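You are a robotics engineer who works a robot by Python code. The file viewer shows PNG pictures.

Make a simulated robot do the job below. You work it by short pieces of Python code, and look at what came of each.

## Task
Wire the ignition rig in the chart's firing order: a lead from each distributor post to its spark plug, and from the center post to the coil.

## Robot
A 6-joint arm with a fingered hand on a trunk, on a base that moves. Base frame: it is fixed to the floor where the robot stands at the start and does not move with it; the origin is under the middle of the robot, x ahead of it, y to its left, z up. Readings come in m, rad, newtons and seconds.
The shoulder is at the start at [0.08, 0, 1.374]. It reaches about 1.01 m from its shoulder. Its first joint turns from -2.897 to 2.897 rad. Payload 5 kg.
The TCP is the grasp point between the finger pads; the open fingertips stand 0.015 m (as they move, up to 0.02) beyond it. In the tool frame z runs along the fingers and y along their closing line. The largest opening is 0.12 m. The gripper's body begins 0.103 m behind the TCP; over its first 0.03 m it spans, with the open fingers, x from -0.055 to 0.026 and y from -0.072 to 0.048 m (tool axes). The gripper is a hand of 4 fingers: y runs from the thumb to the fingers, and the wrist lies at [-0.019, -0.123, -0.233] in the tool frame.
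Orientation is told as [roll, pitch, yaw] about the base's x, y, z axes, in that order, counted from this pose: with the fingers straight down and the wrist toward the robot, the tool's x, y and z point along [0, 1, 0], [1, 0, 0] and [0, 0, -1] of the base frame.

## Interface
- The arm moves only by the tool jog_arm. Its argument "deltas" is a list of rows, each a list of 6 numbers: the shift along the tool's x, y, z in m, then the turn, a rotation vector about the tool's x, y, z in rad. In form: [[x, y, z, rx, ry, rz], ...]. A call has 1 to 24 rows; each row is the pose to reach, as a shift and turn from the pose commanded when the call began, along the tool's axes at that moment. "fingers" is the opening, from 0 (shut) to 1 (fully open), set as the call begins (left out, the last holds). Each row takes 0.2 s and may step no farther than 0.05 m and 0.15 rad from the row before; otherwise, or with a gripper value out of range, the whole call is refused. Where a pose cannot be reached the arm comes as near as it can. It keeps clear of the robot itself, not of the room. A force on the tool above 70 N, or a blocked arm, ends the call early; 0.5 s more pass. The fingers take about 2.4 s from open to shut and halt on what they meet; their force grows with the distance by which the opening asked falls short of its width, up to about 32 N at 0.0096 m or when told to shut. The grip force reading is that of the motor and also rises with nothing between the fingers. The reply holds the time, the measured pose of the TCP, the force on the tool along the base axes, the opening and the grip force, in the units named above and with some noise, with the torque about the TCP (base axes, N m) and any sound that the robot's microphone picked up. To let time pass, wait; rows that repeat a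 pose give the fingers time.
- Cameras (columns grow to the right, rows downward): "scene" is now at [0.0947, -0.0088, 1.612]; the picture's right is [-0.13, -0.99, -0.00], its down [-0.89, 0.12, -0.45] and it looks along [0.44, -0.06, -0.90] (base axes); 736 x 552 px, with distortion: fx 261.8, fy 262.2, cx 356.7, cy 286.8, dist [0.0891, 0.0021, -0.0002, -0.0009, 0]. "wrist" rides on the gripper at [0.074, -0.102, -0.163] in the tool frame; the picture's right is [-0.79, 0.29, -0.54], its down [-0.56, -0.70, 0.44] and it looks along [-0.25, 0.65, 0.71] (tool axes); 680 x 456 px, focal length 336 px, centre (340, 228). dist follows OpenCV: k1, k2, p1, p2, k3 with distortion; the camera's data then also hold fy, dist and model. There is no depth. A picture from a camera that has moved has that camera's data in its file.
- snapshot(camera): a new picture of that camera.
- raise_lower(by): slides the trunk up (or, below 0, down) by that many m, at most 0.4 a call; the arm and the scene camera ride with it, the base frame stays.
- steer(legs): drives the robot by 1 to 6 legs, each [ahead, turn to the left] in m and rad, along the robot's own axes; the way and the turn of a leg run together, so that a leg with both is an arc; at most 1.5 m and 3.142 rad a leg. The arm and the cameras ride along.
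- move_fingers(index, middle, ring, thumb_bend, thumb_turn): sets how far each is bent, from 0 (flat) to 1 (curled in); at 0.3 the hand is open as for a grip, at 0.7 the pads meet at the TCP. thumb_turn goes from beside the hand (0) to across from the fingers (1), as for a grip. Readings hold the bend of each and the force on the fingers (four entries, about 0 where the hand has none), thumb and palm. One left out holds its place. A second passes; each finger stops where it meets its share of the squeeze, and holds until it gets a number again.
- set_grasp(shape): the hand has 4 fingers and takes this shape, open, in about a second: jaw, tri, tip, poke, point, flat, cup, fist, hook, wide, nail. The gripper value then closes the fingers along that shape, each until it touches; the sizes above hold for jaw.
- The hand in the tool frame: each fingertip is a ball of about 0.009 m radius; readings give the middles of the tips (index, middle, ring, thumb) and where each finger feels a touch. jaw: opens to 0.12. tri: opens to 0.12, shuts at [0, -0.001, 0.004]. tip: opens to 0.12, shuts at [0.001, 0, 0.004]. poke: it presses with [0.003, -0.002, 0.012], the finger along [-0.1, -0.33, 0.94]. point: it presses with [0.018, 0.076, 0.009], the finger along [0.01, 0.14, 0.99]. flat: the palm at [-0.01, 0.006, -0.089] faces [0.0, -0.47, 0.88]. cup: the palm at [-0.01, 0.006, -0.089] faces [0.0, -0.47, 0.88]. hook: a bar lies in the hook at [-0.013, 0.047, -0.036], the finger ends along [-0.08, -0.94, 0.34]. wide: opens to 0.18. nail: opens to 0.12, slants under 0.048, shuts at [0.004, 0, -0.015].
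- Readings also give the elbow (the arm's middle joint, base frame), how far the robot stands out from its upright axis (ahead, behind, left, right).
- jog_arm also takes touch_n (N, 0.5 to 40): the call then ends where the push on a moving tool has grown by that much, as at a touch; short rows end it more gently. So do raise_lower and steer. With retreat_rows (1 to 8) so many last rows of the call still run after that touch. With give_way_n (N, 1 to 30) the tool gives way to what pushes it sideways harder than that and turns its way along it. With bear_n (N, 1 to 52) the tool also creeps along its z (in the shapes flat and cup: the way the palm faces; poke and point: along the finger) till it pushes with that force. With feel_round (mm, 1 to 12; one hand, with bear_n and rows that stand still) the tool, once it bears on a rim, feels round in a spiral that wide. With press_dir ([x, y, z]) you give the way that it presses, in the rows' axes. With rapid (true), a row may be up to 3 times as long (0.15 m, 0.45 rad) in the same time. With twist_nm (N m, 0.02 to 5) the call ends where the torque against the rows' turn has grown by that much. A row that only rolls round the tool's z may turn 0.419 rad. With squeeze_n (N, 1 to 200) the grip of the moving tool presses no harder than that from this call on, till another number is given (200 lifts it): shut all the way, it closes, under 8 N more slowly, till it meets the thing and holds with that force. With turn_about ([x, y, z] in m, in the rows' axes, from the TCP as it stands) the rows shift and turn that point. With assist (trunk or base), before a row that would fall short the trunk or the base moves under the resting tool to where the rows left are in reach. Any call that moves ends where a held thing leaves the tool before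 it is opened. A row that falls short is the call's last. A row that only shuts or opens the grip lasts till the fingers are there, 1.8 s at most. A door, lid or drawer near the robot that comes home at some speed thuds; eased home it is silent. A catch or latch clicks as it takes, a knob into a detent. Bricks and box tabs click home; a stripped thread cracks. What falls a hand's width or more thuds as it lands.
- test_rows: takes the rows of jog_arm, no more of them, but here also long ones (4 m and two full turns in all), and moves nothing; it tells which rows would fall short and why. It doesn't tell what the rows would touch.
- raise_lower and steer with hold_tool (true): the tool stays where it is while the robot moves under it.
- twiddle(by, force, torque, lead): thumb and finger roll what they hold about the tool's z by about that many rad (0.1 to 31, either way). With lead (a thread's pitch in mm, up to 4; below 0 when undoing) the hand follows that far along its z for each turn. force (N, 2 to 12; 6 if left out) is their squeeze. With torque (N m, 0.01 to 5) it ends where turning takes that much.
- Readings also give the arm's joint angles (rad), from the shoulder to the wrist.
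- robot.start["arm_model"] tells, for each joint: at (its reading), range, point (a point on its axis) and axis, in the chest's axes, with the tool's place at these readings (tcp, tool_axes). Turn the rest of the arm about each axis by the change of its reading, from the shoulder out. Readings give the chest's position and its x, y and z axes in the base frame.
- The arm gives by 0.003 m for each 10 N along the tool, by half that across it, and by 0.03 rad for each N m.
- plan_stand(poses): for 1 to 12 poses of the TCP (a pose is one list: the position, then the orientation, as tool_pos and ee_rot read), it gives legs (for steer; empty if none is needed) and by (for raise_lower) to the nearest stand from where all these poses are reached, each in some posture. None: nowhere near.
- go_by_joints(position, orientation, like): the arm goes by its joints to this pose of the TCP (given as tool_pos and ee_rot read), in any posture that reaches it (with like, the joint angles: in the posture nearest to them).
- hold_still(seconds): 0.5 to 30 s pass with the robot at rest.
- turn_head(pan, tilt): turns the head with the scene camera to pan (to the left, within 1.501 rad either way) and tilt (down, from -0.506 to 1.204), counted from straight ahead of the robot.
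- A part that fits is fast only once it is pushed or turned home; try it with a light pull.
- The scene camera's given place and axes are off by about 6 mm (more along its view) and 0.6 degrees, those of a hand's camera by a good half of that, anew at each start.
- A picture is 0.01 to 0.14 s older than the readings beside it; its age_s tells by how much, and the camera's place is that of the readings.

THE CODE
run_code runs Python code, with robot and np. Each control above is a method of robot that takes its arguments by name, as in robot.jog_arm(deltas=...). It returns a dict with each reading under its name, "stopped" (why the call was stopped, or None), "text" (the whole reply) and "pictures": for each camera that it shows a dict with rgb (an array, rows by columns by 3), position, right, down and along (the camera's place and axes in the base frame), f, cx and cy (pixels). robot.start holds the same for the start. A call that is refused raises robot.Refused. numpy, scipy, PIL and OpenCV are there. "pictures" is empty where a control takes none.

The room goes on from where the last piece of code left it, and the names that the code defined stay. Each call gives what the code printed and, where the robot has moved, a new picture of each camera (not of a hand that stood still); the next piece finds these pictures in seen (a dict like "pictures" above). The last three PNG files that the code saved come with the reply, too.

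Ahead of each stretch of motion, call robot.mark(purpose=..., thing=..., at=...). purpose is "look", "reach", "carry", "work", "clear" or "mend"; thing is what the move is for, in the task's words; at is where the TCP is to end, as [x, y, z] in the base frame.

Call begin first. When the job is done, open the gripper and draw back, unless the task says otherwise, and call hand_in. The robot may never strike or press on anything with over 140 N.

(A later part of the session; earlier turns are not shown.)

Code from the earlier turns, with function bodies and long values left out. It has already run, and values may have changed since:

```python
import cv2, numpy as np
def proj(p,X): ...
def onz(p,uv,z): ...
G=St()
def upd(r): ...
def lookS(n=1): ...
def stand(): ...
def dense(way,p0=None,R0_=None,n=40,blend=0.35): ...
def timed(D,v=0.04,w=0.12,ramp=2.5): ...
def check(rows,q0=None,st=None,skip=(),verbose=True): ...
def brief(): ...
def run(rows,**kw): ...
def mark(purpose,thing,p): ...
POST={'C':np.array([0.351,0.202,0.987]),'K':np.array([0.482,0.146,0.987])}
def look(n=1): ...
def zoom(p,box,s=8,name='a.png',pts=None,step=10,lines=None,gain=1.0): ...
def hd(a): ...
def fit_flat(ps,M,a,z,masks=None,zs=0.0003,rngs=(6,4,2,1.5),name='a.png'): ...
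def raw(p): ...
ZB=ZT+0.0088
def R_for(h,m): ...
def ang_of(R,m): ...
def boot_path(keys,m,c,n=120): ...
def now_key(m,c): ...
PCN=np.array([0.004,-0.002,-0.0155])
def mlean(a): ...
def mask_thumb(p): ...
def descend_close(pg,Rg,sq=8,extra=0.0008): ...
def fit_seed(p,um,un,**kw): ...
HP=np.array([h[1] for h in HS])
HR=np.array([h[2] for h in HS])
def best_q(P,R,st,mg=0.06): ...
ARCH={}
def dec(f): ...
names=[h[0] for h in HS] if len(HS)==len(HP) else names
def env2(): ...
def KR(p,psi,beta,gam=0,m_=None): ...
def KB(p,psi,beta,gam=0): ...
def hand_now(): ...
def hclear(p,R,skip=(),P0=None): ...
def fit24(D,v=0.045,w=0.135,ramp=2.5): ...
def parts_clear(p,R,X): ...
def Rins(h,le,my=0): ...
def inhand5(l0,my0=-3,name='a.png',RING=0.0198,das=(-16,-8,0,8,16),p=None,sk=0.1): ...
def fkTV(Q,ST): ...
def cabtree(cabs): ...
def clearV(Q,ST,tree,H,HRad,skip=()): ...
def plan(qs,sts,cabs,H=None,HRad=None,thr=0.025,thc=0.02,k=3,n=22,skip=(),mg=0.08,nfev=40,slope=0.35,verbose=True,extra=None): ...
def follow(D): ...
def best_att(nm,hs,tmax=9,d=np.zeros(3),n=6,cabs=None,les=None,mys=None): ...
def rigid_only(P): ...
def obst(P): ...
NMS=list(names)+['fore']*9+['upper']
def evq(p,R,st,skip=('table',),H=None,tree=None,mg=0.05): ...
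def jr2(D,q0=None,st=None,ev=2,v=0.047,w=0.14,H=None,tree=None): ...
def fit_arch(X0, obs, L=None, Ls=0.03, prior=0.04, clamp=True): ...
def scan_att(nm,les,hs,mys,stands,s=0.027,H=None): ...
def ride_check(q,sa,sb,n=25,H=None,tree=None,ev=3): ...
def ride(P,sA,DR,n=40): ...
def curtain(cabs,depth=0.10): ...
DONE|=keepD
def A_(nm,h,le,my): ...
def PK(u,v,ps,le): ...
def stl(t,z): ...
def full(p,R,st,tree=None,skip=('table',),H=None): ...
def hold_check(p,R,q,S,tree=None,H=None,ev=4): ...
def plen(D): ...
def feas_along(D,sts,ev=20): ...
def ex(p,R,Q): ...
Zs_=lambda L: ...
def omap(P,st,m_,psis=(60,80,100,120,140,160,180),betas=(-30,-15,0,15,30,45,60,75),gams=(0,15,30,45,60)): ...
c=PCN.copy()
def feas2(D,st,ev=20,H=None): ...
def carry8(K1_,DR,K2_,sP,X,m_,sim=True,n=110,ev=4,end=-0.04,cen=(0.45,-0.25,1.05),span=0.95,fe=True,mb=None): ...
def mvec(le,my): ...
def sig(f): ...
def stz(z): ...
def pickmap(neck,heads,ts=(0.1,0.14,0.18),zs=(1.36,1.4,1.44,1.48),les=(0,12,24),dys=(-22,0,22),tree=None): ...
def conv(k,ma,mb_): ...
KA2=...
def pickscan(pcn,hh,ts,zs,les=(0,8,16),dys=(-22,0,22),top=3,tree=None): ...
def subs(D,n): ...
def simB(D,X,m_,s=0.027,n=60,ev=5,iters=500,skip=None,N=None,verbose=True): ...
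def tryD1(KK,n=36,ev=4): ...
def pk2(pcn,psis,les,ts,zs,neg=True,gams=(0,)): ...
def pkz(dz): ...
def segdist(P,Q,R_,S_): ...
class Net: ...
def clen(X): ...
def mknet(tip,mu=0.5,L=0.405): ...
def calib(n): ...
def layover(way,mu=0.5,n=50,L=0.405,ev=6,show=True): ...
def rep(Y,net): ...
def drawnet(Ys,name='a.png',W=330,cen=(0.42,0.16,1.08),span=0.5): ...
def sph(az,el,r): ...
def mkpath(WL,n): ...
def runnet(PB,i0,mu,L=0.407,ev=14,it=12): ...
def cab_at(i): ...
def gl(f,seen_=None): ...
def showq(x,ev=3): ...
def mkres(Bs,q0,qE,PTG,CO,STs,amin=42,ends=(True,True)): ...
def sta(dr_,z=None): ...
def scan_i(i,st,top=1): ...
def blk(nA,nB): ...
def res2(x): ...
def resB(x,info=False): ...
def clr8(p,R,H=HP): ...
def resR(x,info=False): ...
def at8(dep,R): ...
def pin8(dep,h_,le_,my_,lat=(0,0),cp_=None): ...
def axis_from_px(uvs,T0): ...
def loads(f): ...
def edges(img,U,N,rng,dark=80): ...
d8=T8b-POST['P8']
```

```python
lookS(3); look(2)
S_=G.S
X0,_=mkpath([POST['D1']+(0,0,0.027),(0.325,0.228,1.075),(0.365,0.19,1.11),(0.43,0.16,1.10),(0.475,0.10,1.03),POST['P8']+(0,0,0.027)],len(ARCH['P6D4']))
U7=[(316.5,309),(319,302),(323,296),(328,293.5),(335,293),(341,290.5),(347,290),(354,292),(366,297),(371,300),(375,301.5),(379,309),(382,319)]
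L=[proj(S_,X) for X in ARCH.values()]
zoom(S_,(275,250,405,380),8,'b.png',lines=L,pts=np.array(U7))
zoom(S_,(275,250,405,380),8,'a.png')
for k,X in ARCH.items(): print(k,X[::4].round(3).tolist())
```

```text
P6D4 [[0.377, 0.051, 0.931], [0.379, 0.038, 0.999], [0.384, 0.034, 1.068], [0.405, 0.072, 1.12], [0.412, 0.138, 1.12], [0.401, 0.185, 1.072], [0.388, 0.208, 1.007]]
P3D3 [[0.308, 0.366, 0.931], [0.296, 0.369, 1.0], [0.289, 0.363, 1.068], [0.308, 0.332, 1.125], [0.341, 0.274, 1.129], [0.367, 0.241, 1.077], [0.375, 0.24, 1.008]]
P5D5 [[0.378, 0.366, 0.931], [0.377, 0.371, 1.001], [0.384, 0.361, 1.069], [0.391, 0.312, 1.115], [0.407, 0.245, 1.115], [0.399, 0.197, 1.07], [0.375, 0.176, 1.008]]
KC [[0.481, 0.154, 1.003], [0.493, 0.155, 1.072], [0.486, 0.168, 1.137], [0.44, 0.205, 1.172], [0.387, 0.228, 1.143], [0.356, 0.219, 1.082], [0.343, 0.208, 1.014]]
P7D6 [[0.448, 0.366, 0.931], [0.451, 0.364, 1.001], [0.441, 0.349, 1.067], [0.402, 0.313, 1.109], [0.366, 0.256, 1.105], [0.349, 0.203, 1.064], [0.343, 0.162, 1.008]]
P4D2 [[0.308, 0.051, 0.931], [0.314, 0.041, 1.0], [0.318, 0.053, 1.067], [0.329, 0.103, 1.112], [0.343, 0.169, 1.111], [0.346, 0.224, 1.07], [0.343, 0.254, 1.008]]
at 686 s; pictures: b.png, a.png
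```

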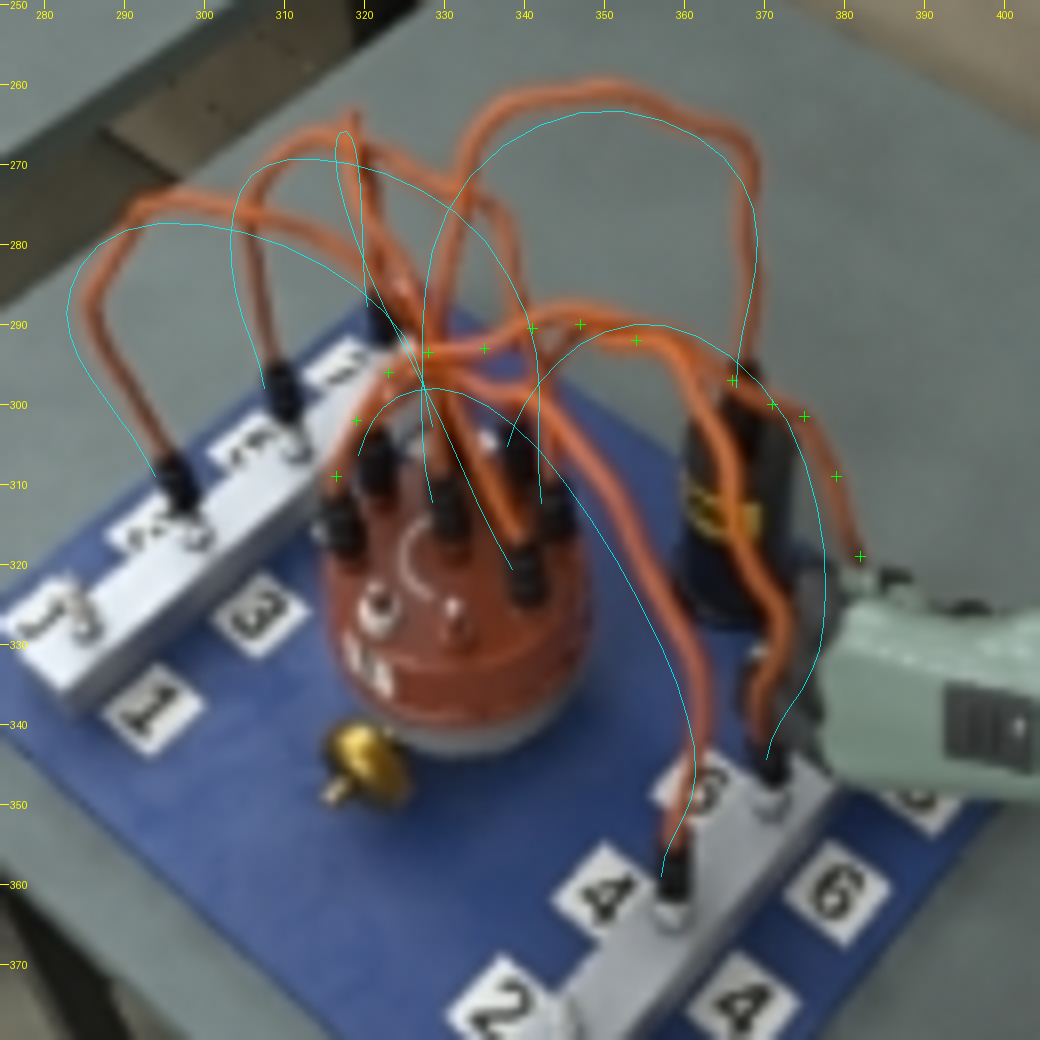

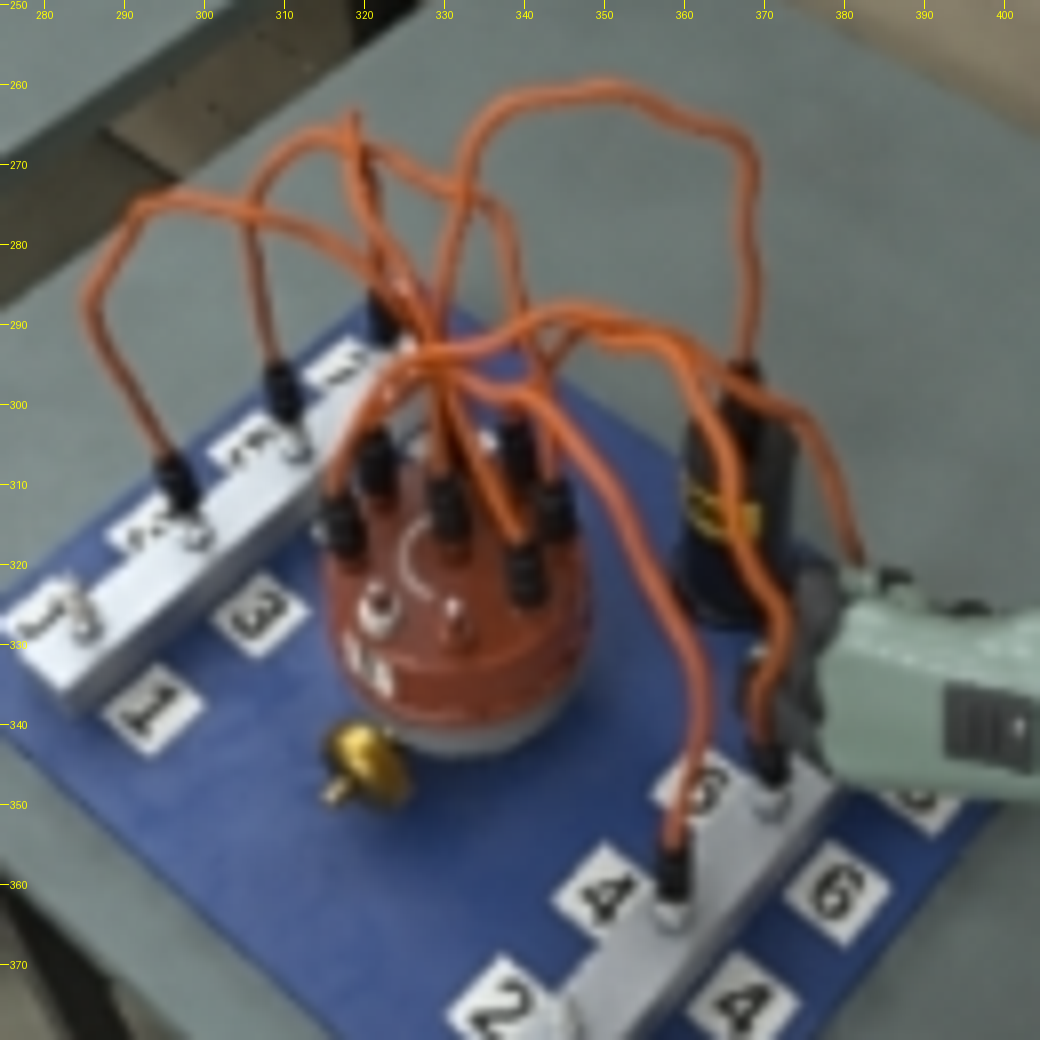

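```python
U7=np.array([(316.5,309),(319.5,301.5),(323,296),(328,293.3),(335,293),(341,289.5),(347,288.3),(354,289.5),(361,292.5),(366,297),(371,299.5),(375,301.5),(379,309),(382,319)])
offS=np.array([-1.8,1.5])   # model minus picture at the posts
print(proj(S_,np.array([POST[k]+(0,0,0.023) for k in ('D1','D6','C','P4')])).round(1))
X7,l7,c7=fit_arch(X0,[(S_,U7+offS,0.7)],0.39,0.006,0.02,False) if fit_arch.__code__.co_argcount>=6 else None
print(X7[::3].round(3),l7,c7)
ARCH['P8D1']=X7
treeA=cabtree(list(ARCH.values())); treeC=curtain(list(ARCH.values()),*( [] if curtain.__defaults__ else [0.1]))
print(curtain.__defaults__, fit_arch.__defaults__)
sts_=[stl(t,z) for t,z in ((-0.15,1.45),(-0.05,1.45),(0.05,1.45),(0.15,1.45),(0.15,1.55))]
D_save=set(DONE)
for first,other in (('D0','D7'),('D7','D0')):
    print('==',first,'with',other,'bare')
    scan_att(first,(12,),(-40,-25,-10,0,10,20,30,45) ,(-12,-8,-4,0,4,8),sts_)
    DONE.add(other)
    print('==',first,'with',other,'filled')
    scan_att(first,(12,),(-40,-25,-10,0,10,20,30,45,55) ,(-12,-8,-4,0,4,8),sts_)
    DONE.discard(other)
print(DONE==D_save)
```

```text
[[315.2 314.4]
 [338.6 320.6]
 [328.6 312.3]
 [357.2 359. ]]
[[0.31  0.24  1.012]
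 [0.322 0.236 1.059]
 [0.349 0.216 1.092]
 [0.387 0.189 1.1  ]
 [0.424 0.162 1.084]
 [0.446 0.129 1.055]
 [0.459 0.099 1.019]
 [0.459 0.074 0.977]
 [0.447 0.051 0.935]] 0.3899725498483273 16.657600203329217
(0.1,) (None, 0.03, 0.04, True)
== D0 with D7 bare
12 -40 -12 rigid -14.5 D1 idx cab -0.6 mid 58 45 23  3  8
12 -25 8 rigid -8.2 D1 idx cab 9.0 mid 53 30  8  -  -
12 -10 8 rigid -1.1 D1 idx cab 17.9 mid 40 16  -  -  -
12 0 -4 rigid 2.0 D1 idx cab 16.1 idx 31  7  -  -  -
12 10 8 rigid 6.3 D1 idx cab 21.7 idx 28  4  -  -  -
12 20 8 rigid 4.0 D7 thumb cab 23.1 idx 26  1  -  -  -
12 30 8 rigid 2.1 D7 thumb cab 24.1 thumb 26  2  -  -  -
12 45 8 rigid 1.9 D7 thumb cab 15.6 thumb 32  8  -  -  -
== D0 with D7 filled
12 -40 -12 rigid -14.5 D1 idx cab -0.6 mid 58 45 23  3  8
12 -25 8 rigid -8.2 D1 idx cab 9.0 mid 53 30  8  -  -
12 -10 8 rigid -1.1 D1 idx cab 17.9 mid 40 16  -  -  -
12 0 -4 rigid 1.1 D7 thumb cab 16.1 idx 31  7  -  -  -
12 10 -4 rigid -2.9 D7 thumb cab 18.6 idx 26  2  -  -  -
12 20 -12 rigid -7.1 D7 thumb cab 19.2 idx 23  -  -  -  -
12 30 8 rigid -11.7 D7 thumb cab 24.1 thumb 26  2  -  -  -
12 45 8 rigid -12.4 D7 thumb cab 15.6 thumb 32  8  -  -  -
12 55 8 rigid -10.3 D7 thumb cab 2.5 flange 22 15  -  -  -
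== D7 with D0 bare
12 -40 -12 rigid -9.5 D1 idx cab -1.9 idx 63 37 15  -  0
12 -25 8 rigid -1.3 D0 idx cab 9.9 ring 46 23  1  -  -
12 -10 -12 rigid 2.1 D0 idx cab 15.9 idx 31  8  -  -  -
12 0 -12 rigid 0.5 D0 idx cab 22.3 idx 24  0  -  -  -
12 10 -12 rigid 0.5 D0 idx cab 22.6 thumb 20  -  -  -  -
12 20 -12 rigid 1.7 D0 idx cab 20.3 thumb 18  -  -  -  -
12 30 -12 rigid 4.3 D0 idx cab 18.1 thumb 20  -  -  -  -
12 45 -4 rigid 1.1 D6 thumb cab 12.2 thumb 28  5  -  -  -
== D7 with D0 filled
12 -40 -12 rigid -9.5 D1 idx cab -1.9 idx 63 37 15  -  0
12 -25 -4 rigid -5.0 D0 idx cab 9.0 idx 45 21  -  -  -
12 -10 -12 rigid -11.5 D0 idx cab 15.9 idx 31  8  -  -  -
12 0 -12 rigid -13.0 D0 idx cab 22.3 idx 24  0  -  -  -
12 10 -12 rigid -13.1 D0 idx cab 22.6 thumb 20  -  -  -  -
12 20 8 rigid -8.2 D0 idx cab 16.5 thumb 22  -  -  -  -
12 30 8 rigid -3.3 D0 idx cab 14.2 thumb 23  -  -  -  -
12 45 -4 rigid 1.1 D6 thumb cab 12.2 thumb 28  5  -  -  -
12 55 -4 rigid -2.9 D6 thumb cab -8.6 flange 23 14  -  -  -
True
at 686 s; pictures: none, as the robot has not moved
```

```python
print(stand())
for ps in (150,160,170,180):
    res=pickscan((0.281,-0.630),ps,(-0.36,-0.31,-0.26,-0.21),(1.38,1.43,1.481,1.53),les=(8,15),dys=(0,),top=3)
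print('L9')
for ps in (140,150,160):
    res=pickscan((0.373,-0.659),ps,(-0.36,-0.31,-0.26,-0.21),(1.33,1.38,1.43,1.481),les=(0,8,15),dys=(0,),top=3)
print([ (k[0].round(3).tolist(),np.degrees(k[1:]).round(0).tolist()) for k in KA2])
```

```text
(np.float64(-0.07505979844482091), np.float64(-0.28078850877025374), np.float64(0.9517706048431345), np.float64(1.4804))
[ 0.281 -0.63 ] 150 27
   sc 1.65 le 15 dy 0 t -0.36 z 1.43 mj 0.28 r 0.105 ring c 0.619 idx [ 1.49  0.56  0.93  0.63 -1.72 -1.48]
   sc 1.65 le 15 dy 0 t -0.36 z 1.48 mj 0.29 r 0.105 ring c 0.619 idx [ 1.49  0.63  0.64  0.62 -1.55 -1.61]
   sc 1.65 le 15 dy 0 t -0.31 z 1.43 mj 0.23 r 0.105 ring c 0.616 fore [ 1.58  0.55  0.94  0.61 -1.78 -1.55]
[ 0.281 -0.63 ] 160 18
   sc 1.65 le 15 dy 0 t -0.36 z 1.43 mj 0.25 r 0.099 ring c 0.617 idx [ 1.46  0.63  0.79  0.58 -1.76 -1.64]
   sc 1.58 le 8 dy 0 t -0.36 z 1.43 mj 0.26 r 0.102 ring c 0.616 idx [ 1.47  0.53  1.    0.6  -1.75 -1.66]
   sc 1.58 le 8 dy 0 t -0.36 z 1.48 mj 0.40 r 0.102 ring c 0.616 idx [ 1.47  0.58  0.75  0.59 -1.59 -1.77]
[ 0.281 -0.63 ] 170 14
   sc 1.65 le 15 dy 0 t -0.36 z 1.43 mj 0.23 r 0.095 ring c 0.615 idx [ 1.43  0.71  0.65  0.53 -1.78 -1.8 ]
   sc 1.58 le 8 dy 0 t -0.36 z 1.48 mj 0.24 r 0.100 ring c 0.615 idx [ 1.45  0.67  0.59  0.54 -1.61 -1.93]
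   sc 1.58 le 8 dy 0 t -0.31 z 1.48 mj 0.28 r 0.100 ring c 0.615 idx [ 1.53  0.65  0.63  0.52 -1.66 -1.99]
[ 0.281 -0.63 ] 180 10
   sc 1.29 le 8 dy 0 t -0.36 z 1.43 mj 0.18 r 0.099 ring c 0.614 ring [ 1.42  0.65  0.78  0.51 -1.83 -1.97]
   sc 1.26 le 15 dy 0 t -0.31 z 1.43 mj 0.17 r 0.094 ring c 0.609 fore [ 1.48  0.75  0.57  0.42 -1.84 -2.02]
   sc 0.97 le 8 dy 0 t -0.26 z 1.48 mj 0.13 r 0.100 ring c 0.599 fore [ 1.59  0.72  0.48  0.42 -1.7  -2.22]
L9
[ 0.373 -0.659] 140 36
   sc 1.65 le 15 dy 0 t -0.36 z 1.33 mj 0.32 r 0.074 idx c 0.646 fore [ 1.47  0.79  0.8   0.66 -1.69 -1.27]
   sc 1.65 le 15 dy 0 t -0.31 z 1.33 mj 0.26 r 0.074 idx c 0.617 upper [ 1.55  0.77  0.82  0.66 -1.75 -1.32]
   sc 1.65 le 15 dy 0 t -0.31 z 1.38 mj 0.23 r 0.074 idx c 0.629 upper [ 1.55  0.82  0.58  0.65 -1.59 -1.44]
[ 0.373 -0.659] 150 24
   sc 1.65 le 15 dy 0 t -0.36 z 1.33 mj 0.23 r 0.072 idx c 0.644 idx [ 1.46  0.9   0.58  0.63 -1.7  -1.46]
   sc 1.65 le 15 dy 0 t -0.31 z 1.33 mj 0.25 r 0.072 idx c 0.618 upper [ 1.53  0.87  0.63  0.62 -1.76 -1.51]
   sc 1.58 le 8 dy 0 t -0.36 z 1.33 mj 0.28 r 0.071 idx c 0.639 fore [ 1.46  0.77  0.86  0.63 -1.72 -1.44]
[ 0.373 -0.659] 160 19
   sc 1.58 le 8 dy 0 t -0.36 z 1.33 mj 0.26 r 0.071 idx c 0.638 idx [ 1.44  0.86  0.69  0.61 -1.75 -1.62]
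   sc 1.50 le 0 dy 0 t -0.36 z 1.33 mj 0.26 r 0.072 idx c 0.634 fore [ 1.45  0.73  0.95  0.63 -1.75 -1.63]
   sc 1.50 le 0 dy 0 t -0.36 z 1.38 mj 0.39 r 0.072 idx c 0.635 idx [ 1.45  0.75  0.77  0.62 -1.62 -1.73]
[([0.207, -0.594, 0.833], [166.0, -19.0, 3.0]), ([0.203, -0.578, 0.875], [149.0, -15.0, 15.0]), ([0.2, -0.538, 0.955], [130.0, -15.0, 25.0]), ([0.198, -0.485, 1.07], [119.0, -25.0, 30.0]), ([0.21, -0.405, 1.18], [116.0, -31.0, 31.0]), ([0.255, -0.225, 1.228], [114.0, -24.0, 25.0]), ([0.262, -0.043, 1.26], [121.0, -9.0, 21.0])]
at 686 s; pictures: none, as the robot has not moved
```

```python
Hn=hand_now(); st0=stand()
X6=ARCH['P6D4']; t6=cabtree([X6]); t4=cabtree([ARCH['P4D2']]); t7=cabtree([ARCH['P8D1']])
def rep(p,R):
    P=p+Hn@R.T; o=rigid_only(P)
    s=' '.join('%s %.0f(%s)'%(k,1000*(o[k]-HR).min(),names[(o[k]-HR).argmin()]) for k in ('P8','P6','P4','chart'))
    for nm,tt in (('c6',t6),('c4',t4),('c7',t7)):
        d_=tt.query(P)[0]-HR-0.0035; s+=' %s %.0f(%s)'%(nm,1000*d_.min(),names[d_.argmin()])
    return s
print(rep(G.p,G.R))
for dirn in ((-0.6,-0.8,0),(-0.35,-0.94,0),(-0.15,-0.99,0),(-0.35,-0.85,0.35)):
    print(dirn)
    for s_ in (0.01,0.02,0.035,0.05,0.08):
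        print('  ',s_,rep(G.p+s_*np.array(dirn),G.R))
```

```text
P8 2(thumb) P6 -3(idx) P4 60(idx) chart 26(flange) c6 -5(idx) c4 59(idx) c7 4(mid)
(-0.6, -0.8, 0)
   0.01 P8 3(thumb) P6 -7(idx) P4 56(idx) chart 31(flange) c6 -8(idx) c4 57(idx) c7 13(mid)
   0.02 P8 8(thumb) P6 -7(idx) P4 52(idx) chart 36(flange) c6 -5(idx) c4 54(idx) c7 20(thumb)
   0.035 P8 19(thumb) P6 -4(idx) P4 47(idx) chart 44(flange) c6 0(idx) c4 51(idx) c7 29(thumb)
   0.05 P8 32(thumb) P6 1(idx) P4 44(idx) chart 52(flange) c6 8(idx) c4 48(idx) c7 41(thumb)
   0.08 P8 60(thumb) P6 26(idx) P4 48(idx) chart 61(thumb) c6 29(ring) c4 52(idx) c7 68(thumb)
(-0.35, -0.94, 0)
   0.01 P8 6(thumb) P6 -6(idx) P4 59(idx) chart 29(flange) c6 -5(idx) c4 59(idx) c7 13(mid)
   0.02 P8 8(idx) P6 -2(idx) P4 58(idx) chart 32(flange) c6 -1(idx) c4 60(idx) c7 19(idx)
   0.035 P8 16(idx) P6 4(idx) P4 57(idx) chart 36(flange) c6 9(idx) c4 61(idx) c7 25(idx)
   0.05 P8 28(idx) P6 12(idx) P4 58(idx) chart 41(flange) c6 19(idx) c4 62(idx) c7 36(idx)
   0.08 P8 55(idx) P6 36(idx) P4 69(idx) chart 41(thumb) c6 42(idx) c4 73(idx) c7 62(idx)
(-0.15, -0.99, 0)
   0.01 P8 5(idx) P6 -4(idx) P4 61(idx) chart 27(flange) c6 -3(idx) c4 61(idx) c7 12(mid)
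   0.02 P8 4(idx) P6 0(idx) P4 62(idx) chart 28(flange) c6 2(idx) c4 64(idx) c7 15(idx)
   0.035 P8 10(idx) P6 10(idx) P4 64(idx) chart 30(flange) c6 13(idx) c4 68(idx) c7 21(idx)
   0.05 P8 22(idx) P6 20(idx) P4 68(idx) chart 32(flange) c6 25(idx) c4 72(idx) c7 31(idx)
   0.08 P8 49(idx) P6 44(idx) P4 82(idx) chart 28(thumb) c6 50(idx) c4 86(idx) c7 57(idx)
(-0.35, -0.85, 0.35)
   0.01 P8 5(thumb) P6 -3(idx) P4 60(idx) chart 30(flange) c6 -5(idx) c4 58(idx) c7 14(mid)
   0.02 P8 9(idx) P6 -0(idx) P4 59(idx) chart 35(flange) c6 -3(idx) c4 58(idx) c7 16(idx)
   0.035 P8 16(idx) P6 6(idx) P4 59(idx) chart 42(flange) c6 5(idx) c4 58(idx) c7 21(idx)
   0.05 P8 28(idx) P6 14(idx) P4 61(idx) chart 49(flange) c6 13(idx) c4 58(idx) c7 30(idx)
   0.08 P8 54(idx) P6 37(idx) P4 72(idx) chart 56(thumb) c6 30(ring) c4 62(idx) c7 56(idx)
at 686 s; pictures: none, as the robot has not moved
```

```python
p0=G.p.copy(); R0_=G.R.copy()
Dw=dense([(p0+(-0.005,-0.023,0.007),R0_),(p0+(-0.015,-0.05,0.018),R0_),(p0+(-0.05,-0.085,0.04),R0_)])
rowsW=timed(Dw,v=0.018,ramp=2.5)
for p,R in rowsW: print((p-p0).round(3),rep(p,R))
cc=check(rowsW,skip=('table',))
sB=stl(-0.32,st0[3]); print(sB, np.hypot(sB[0]-st0[0],sB[1]-st0[1]))
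ride_check(cc['q'],st0,sB,H=Hn,tree=treeA,ev=4)
qP=best_q(*PK(0.281,-0.630,168,8),sB,0.03); print(qP)
```

```text
[-0.001 -0.003  0.001] P8 4(thumb) P6 -3(idx) P4 60(idx) chart 27(flange) c6 -4(idx) c4 59(idx) c7 7(mid)
[-0.003 -0.013  0.004] P8 5(idx) P6 -1(idx) P4 61(idx) chart 30(flange) c6 -3(idx) c4 61(idx) c7 14(idx)
[-0.007 -0.027  0.009] P8 10(idx) P6 7(idx) P4 62(idx) chart 36(flange) c6 6(idx) c4 63(idx) c7 16(idx)
[-0.012 -0.042  0.015] P8 22(idx) P6 16(idx) P4 65(idx) chart 43(flange) c6 16(idx) c4 63(idx) c7 26(idx)
[-0.02  -0.055  0.021] P8 38(idx) P6 24(idx) P4 67(idx) chart 54(flange) c6 23(idx) c4 61(idx) c7 40(idx)
[-0.031 -0.066  0.028] P8 55(idx) P6 35(idx) P4 69(idx) chart 59(thumb) c6 27(ring) c4 59(idx) c7 57(idx)
[-0.041 -0.076  0.035] P8 71(idx) P6 47(idx) P4 72(idx) chart 63(thumb) c6 33(ring) c4 60(idx) c7 72(idx)
[-0.048 -0.083  0.039] P8 81(idx) P6 54(idx) P4 74(idx) chart 68(thumb) c6 39(ring) c4 62(idx) c7 82(idx)
[-0.05  -0.085  0.04 ] P8 84(idx) P6 56(idx) P4 75(idx) chart 69(thumb) c6 41(ring) c4 62(idx) c7 85(idx)
rows 9 clear (-0.006, 'idx', 'P8', 1) joint margin 0.26 max step 0.06 end q [ 1.02  0.1   1.59  1.19 -1.75 -2.63]
[np.float64(-0.23011410091698925), np.float64(-0.498606797749979), np.float64(0.9424777960769379), np.float64(1.4804)] 0.267369863165589
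0 [ 0.407 -0.018  0.951] r 53 idx c 40 ring
4 [ 0.381 -0.055  0.951] r 68 thumb c 82 ring
8 [ 0.356 -0.092  0.951] r 88 thumb c 120 idx
12 [ 0.331 -0.129  0.951] r 111 thumb c 158 ring
16 [ 0.305 -0.166  0.951] r 126 thumb c 198 idx
20 [ 0.28  -0.203  0.951] r 126 thumb c 239 idx
24 [ 0.254 -0.241  0.951] r 126 thumb c 281 idx
min 0.053 0.04
[ 1.5205  0.6303  0.6648  0.5321 -1.655  -1.9444]
at 686 s; pictures: none, as the robot has not moved
```

```python
mark('clear','lead on spark plug 8',rowsW[-1][0])
r=run(rowsW); print(r.get('heard'))
look(2); Wp8=raw(G.W)
ok_=(r['stopped'] is None) and abs(G.F).max()<3
if ok_:
    pe=G.p+np.array([np.cos(st0[2]),np.sin(st0[2]),0])*(-0.267)
    mark('reach','next spare lead',pe)
    r=upd(robot.steer(legs=[[-0.267,0]])); brief()
    r=upd(robot.turn_head(pan=-0.65,tilt=0.85))
    lookS(3); print(np.round(stand(),4))
zoom(Wp8,(200,60,520,360),3,'a.png',gain=1.4)
```

```text
t 688.4 p [ 0.4019 -0.0197  0.9487] F [-0.2 -0.7  0.9] w 0.0265 grip 0.2 stop None {}
None
t 690.9 p [ 0.2453 -0.2391  0.9489] F [ 0.7 -0.3  0.6] w 0.0265 grip 0.0 stop None {}
[-0.2347 -0.5002  0.95    1.4813]
at 692 s; pictures: scene, wrist, a.png
```

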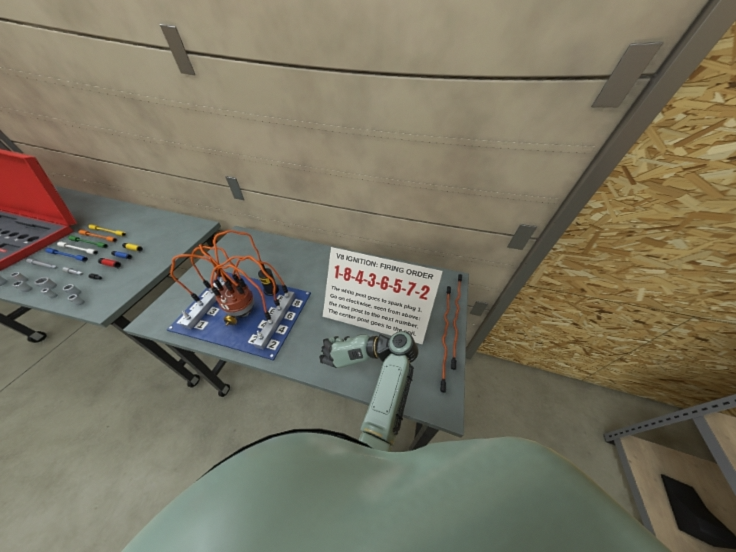

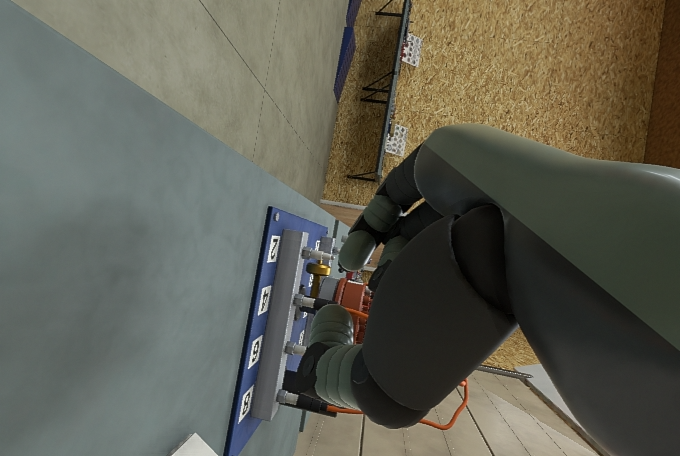

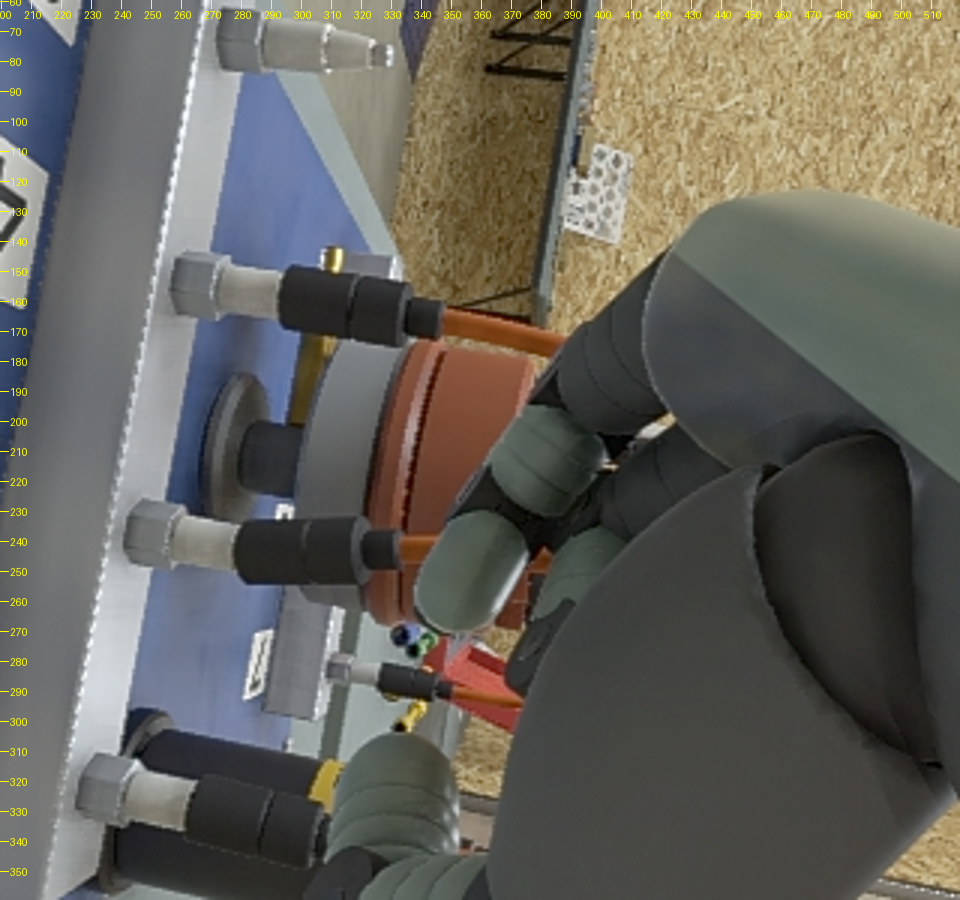

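```python
look(4)
def rings(W_,nms,d,dzs=(-0.035,-0.017,0.016)):
    L=[]
    for nm in nms:
        T=POST[nm]+d
        for dz in dzs:
            a_=np.linspace(0,2*np.pi,40)
            L.append(proj(W_,T+np.c_[0.0088*np.cos(a_),0.0088*np.sin(a_),np.full(40,dz)]))
    return L
zoom(Wp8,(225,135,355,355),5,'a.png',lines=rings(Wp8,('P4','P6','P8'),d8),gain=1.5)
zoom(Wp8,(230,215,345,275),9,'b.png',gain=1.8)
zoom(raw(G.W),(265,235,365,430),5,'c.png',gain=1.5)
```

```text
at 692 s; pictures: a.png, b.png, c.png
```

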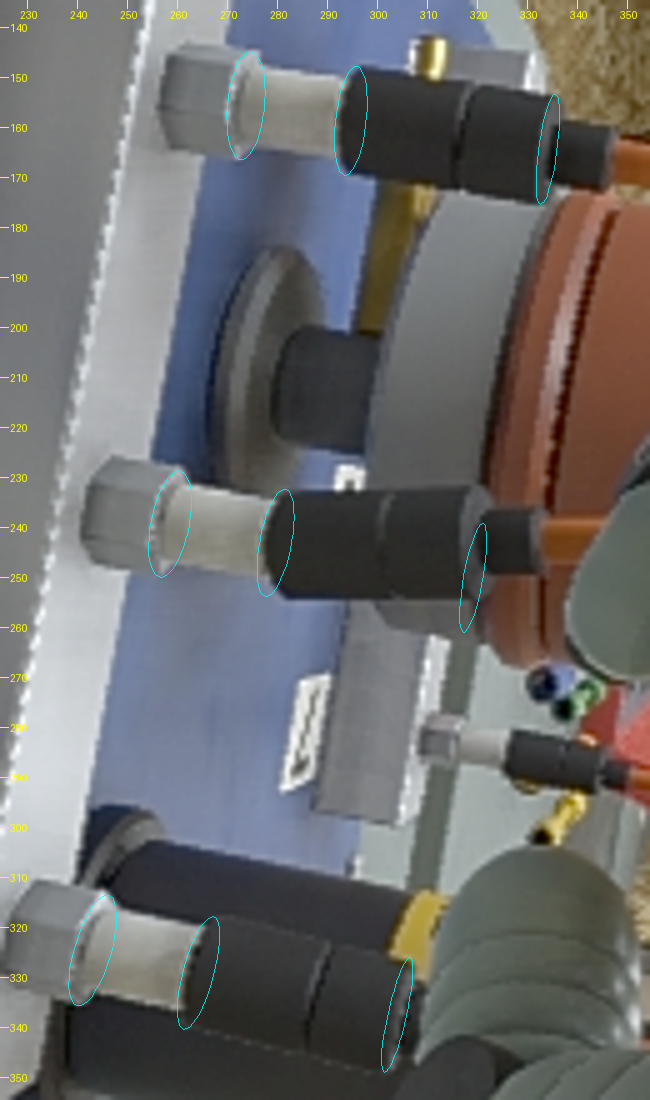

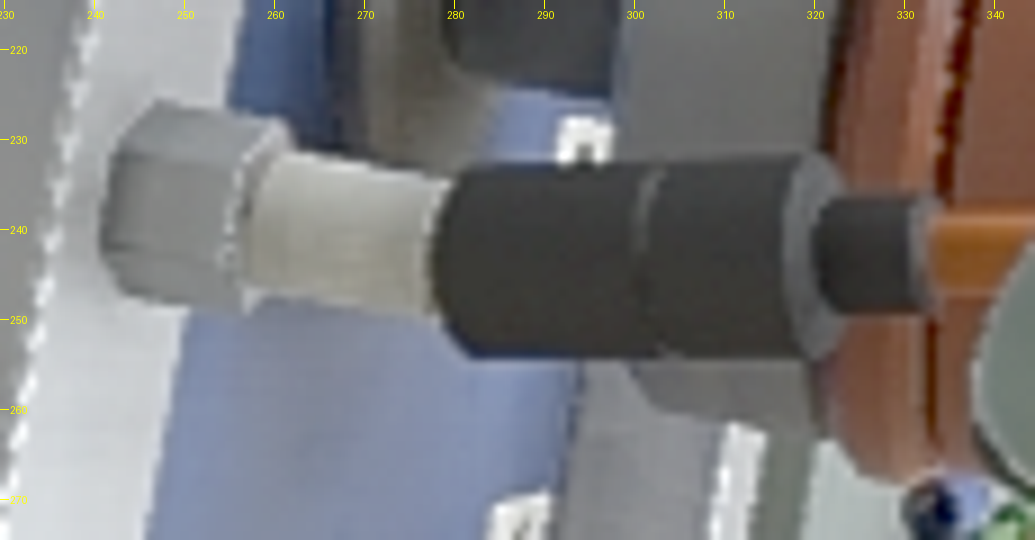

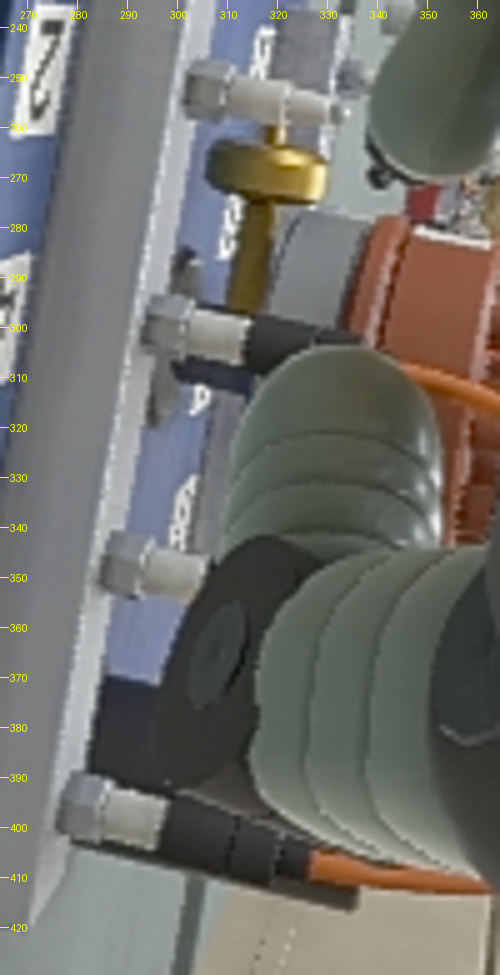

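```python
lookS(4); S_=G.S
zoom(S_,(415,265,485,405),7,'b.png',gain=1.2)
for nm,um,un in (('L8',(443.5,392),(443,379)),('L9',(454,370),(453.8,358))):
    print(nm,onz(S_,um,ZB).round(4),onz(S_,un,ZB).round(4))
M8s,a8s=fit_seed(S_,(443.5,391.5),(443,379),name='a.png')
M9s,a9s=fit_seed(S_,(454,370),(453.8,358),name='c.png')
print(proj(S_,np.array([POST[k] for k in ('P1','P2','D0','D7')])).round(1))
```

```text
L8 [ 0.2651 -0.6328  0.8283] [ 0.3094 -0.628   0.8283]
L9 [ 0.3545 -0.6624  0.8283] [ 0.4012 -0.6594  0.8283]
boot [ 0.2672 -0.6296 -3.1086  0.8283] deg -178.1 sd [0.0005 0.0005 0.0229 0.0002] (46, 0.2)
boot [ 0.3603 -0.6587 -3.1328  0.8283] deg -179.5 sd [0.0005 0.0005 0.0215 0.0002] (46, 0.16)
[[177.7 313.1]
 [254.3 333.7]
 [217.9 298. ]
 [228.3 297.3]]
at 692 s; pictures: b.png, a.png, c.png
```

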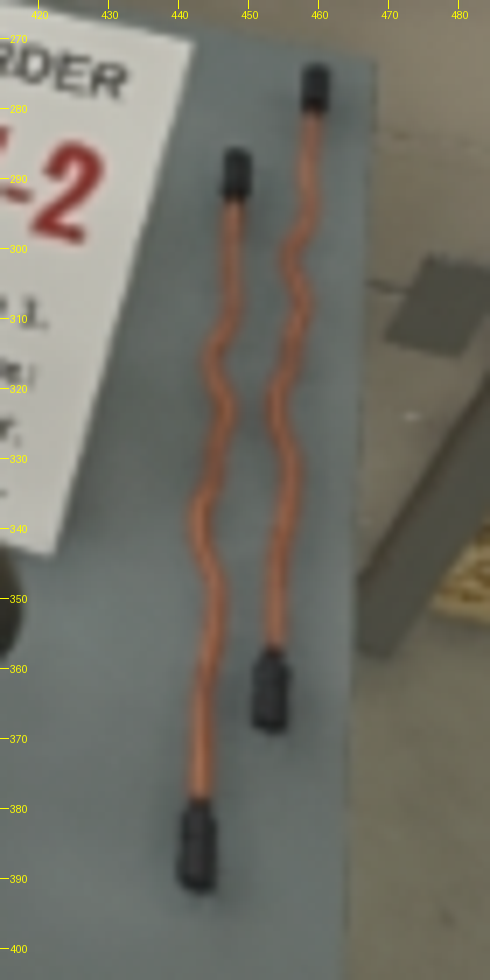

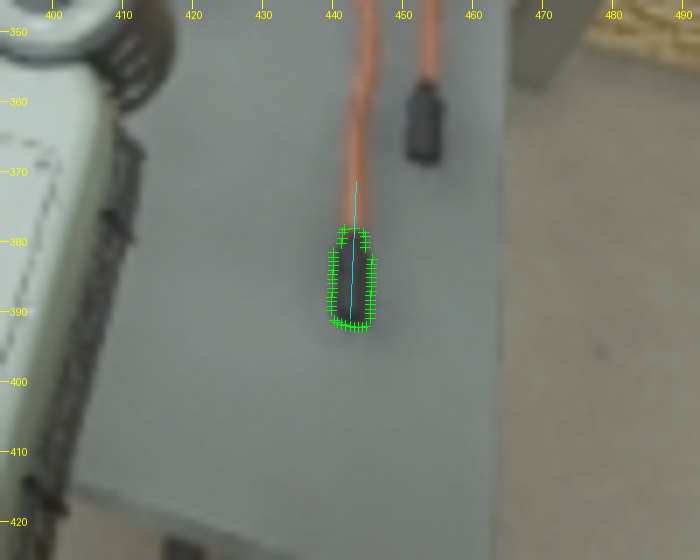

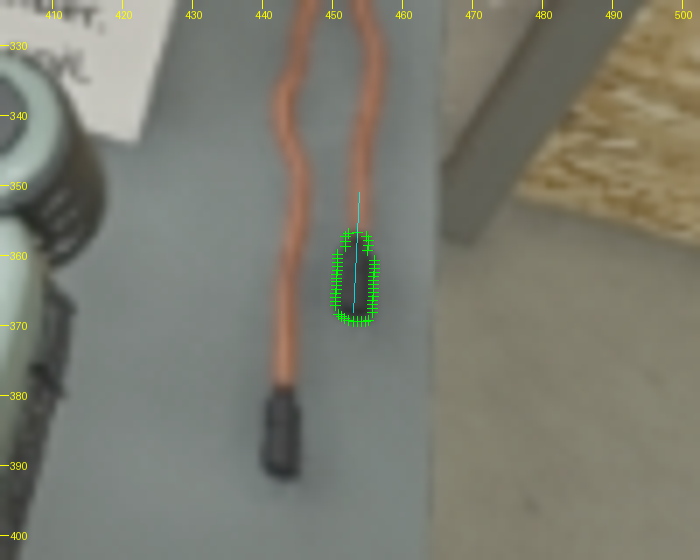

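```python
stP=stand(); CABS=list(ARCH.values())
for ps in (165,172,180):
    for le in (5,10,14):
        p,R=PK(0.283,-0.627,ps,le); q=best_q(p,R,stP,0.0)
        print(ps,le,None if q is None else q.round(2))
pH,RH=PK(0.283,-0.627,170,9); pH=pH+(0,0,0.035)
qH=best_q(pH,RH,stP,0.03)
out=plan([[G.q,qH]],[stP],CABS,H=hand_now(),thr=0.04,verbose=2)
D1_=out[0][0]; print(plen(D1_))
```

```text
165 5 [ 1.53  0.57  0.78  0.56 -1.63 -1.9 ]
165 10 [ 1.52  0.67  0.58  0.54 -1.61 -1.9 ]
165 14 None
172 5 [ 1.51  0.62  0.68  0.53 -1.65 -2.01]
172 10 [ 1.5   0.75  0.42  0.5  -1.59 -2.02]
172 14 None
180 5 [ 1.49  0.69  0.56  0.49 -1.66 -2.14]
180 10 None
180 14 None
0 [ 0.244 -0.239  0.948] [ 1.03  0.09  1.6   1.18 -1.74 -2.64] rigid 0.123 thumb cab 0.285 idx
2 [ 0.25  -0.277  0.938] [ 1.1   0.11  1.58  1.14 -1.78 -2.54] rigid 0.113 thumb cab 0.313 ring
4 [ 0.257 -0.315  0.928] [ 1.16  0.13  1.56  1.1  -1.82 -2.45] rigid 0.103 thumb cab 0.342 ring
6 [ 0.262 -0.353  0.918] [ 1.22  0.17  1.52  1.05 -1.85 -2.36] rigid 0.094 thumb cab 0.373 ring
8 [ 0.268 -0.391  0.909] [ 1.27  0.21  1.47  0.99 -1.87 -2.28] rigid 0.086 thumb cab 0.406 ring
10 [ 0.273 -0.429  0.9  ] [ 1.32  0.25  1.41  0.93 -1.89 -2.21] rigid 0.078 thumb cab 0.440 ring
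12 [ 0.277 -0.467  0.891] [ 1.37  0.31  1.34  0.87 -1.9  -2.14] rigid 0.071 thumb cab 0.473 idx
14 [ 0.28  -0.504  0.883] [ 1.4   0.37  1.25  0.79 -1.9  -2.08] rigid 0.063 thumb cab 0.504 idx
16 [ 0.283 -0.54   0.874] [ 1.44  0.43  1.15  0.72 -1.89 -2.02] rigid 0.056 thumb cab 0.535 idx
18 [ 0.285 -0.576  0.865] [ 1.47  0.5   1.02  0.64 -1.86 -1.97] rigid 0.048 thumb cab 0.566 idx
20 [ 0.285 -0.61   0.855] [ 1.5   0.58  0.87  0.57 -1.8  -1.92] rigid 0.040 thumb cab 0.598 idx
21 [ 0.285 -0.626  0.849] [ 1.51  0.62  0.78  0.53 -1.77 -1.89] rigid 0.035 thumb cab 0.613 idx
(np.float64(0.4013637238748151), np.float64(85.33228878466416))
at 692 s; pictures: none, as the robot has not moved
```

```python
pH,RH=PK(0.283,-0.627,168,8); pH=pH+(0,0,0.032)
qH=best_q(pH,RH,stP,0.03)
out=plan([[G.q,qH]],[stP],CABS,H=hand_now(),thr=0.04,verbose=0)
rows=fit24(follow(out[0][0]),v=0.04,w=0.12)
cc=check(rows,skip=('table',))
mark('reach','boot of the eighth lead',pH-(0,0,0.032))
r=run(rows,fingers=0.26)
look(3)
M8,a8=fit_flat([raw(G.W)],np.array([0.255,-0.627]),np.pi,ZB,masks=[mask_thumb(G.W)],zs=0.0002,rngs=(10,6,4,2,1.5))
```

```text
rows 15 clear (0.107, 'ring', 'chart', 12) joint margin 0.12 max step 0.11 end q [ 1.52  0.6   0.82  0.54 -1.75 -1.87]
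t 695.6 p [ 0.284  -0.6274  0.845 ] F [ 0.1 -0.   0.2] w 0.0319 grip 0.0 stop None {}
boot [ 0.2531 -0.6301  3.1701  0.8283] deg 181.6 sd [0.0001 0.0002 0.0055 0.0002] (28, 0.26)
at 696 s; pictures: scene, wrist, a.png
```

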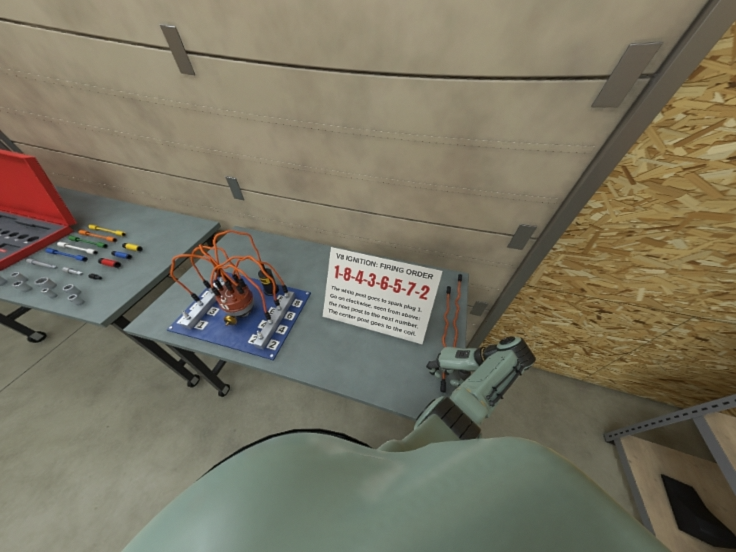

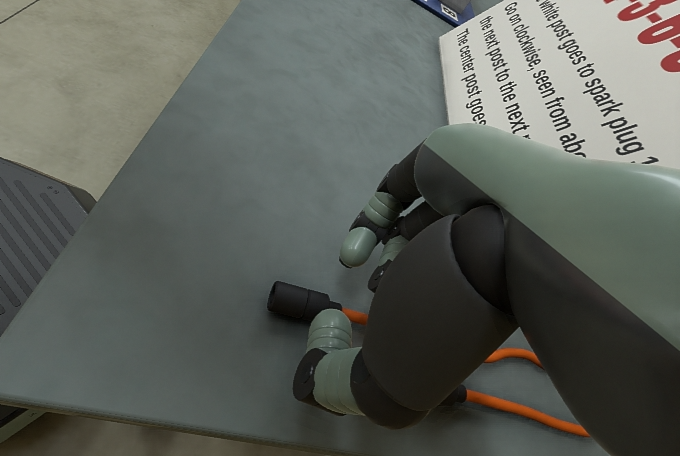

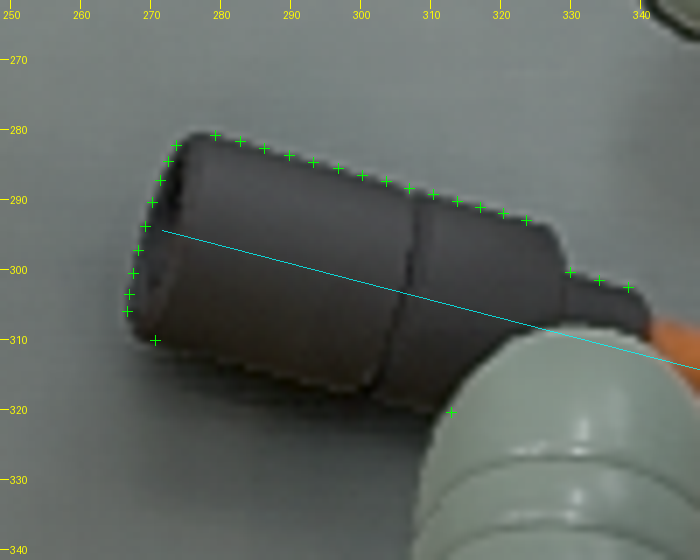

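```python
pcn=M8[:2]-0.0272*hd(a8)[:2]
pg,Rg=PK(pcn[0],pcn[1],172,8)
print(best_q(pg,Rg,stand(),0.0), best_q(pg-(0,0,0.004),Rg,stand(),0.0))
mark('reach','boot of the eighth lead',pg)
ok_=descend_close(pg,Rg,sq=7)
look(3); G.ih[2]=0.0272
if ok_: inhand5(8,-5)
```

```text
[ 1.5099  0.681   0.5661  0.5118 -1.638  -2.0113] [ 1.5099  0.6938  0.5284  0.5111 -1.6163 -2.0235]
t 698.7 p [ 0.2801 -0.6268  0.8142] F [0.  0.5 3.6] w 0.0304 grip 0.1 stop stopped in row 12: the force on the tool changed by as much as was asked; the commanded pose now lies on the row's line, as far along as the tool got {'touch': [[0.0039, 0.0243, -0.0062], None, None, None]}
tips over table [0.0096 0.0126] [2.5, 0.0, 0.0, 0.0, 0.1, 0.1]
t 700.8 p [ 0.2806 -0.6261  0.8134] F [0.5 0.2 0.8] w 0.0124 grip 7.2 stop None {'touch': [[0.0041, 0.0084, -0.0132], None, None, [0.0036, -0.0107, -0.0169]]}
ff [7.2, 0.0, 0.1, 0.0, 5.5, 0.0] tips over table [0.009  0.0111]
in hand: lean 10.3 m_y -7.6 s 0.0278 off -0.0024 y 0.0002 r 0.0089 ring 0.0198 n 25 11 M [ 0.0315 -0.0072 -0.013 ] [(-24.6, [10.0, -8.0]), (-24.6, [10.0, -8.0]), (-24.6, [10.0, -8.0]), (-24.6, [10.0, -8.0]), (-24.6, [10.0, -8.0]), (-24.6, [10.0, -8.0])]
at 701 s; pictures: scene, wrist, a.png
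```

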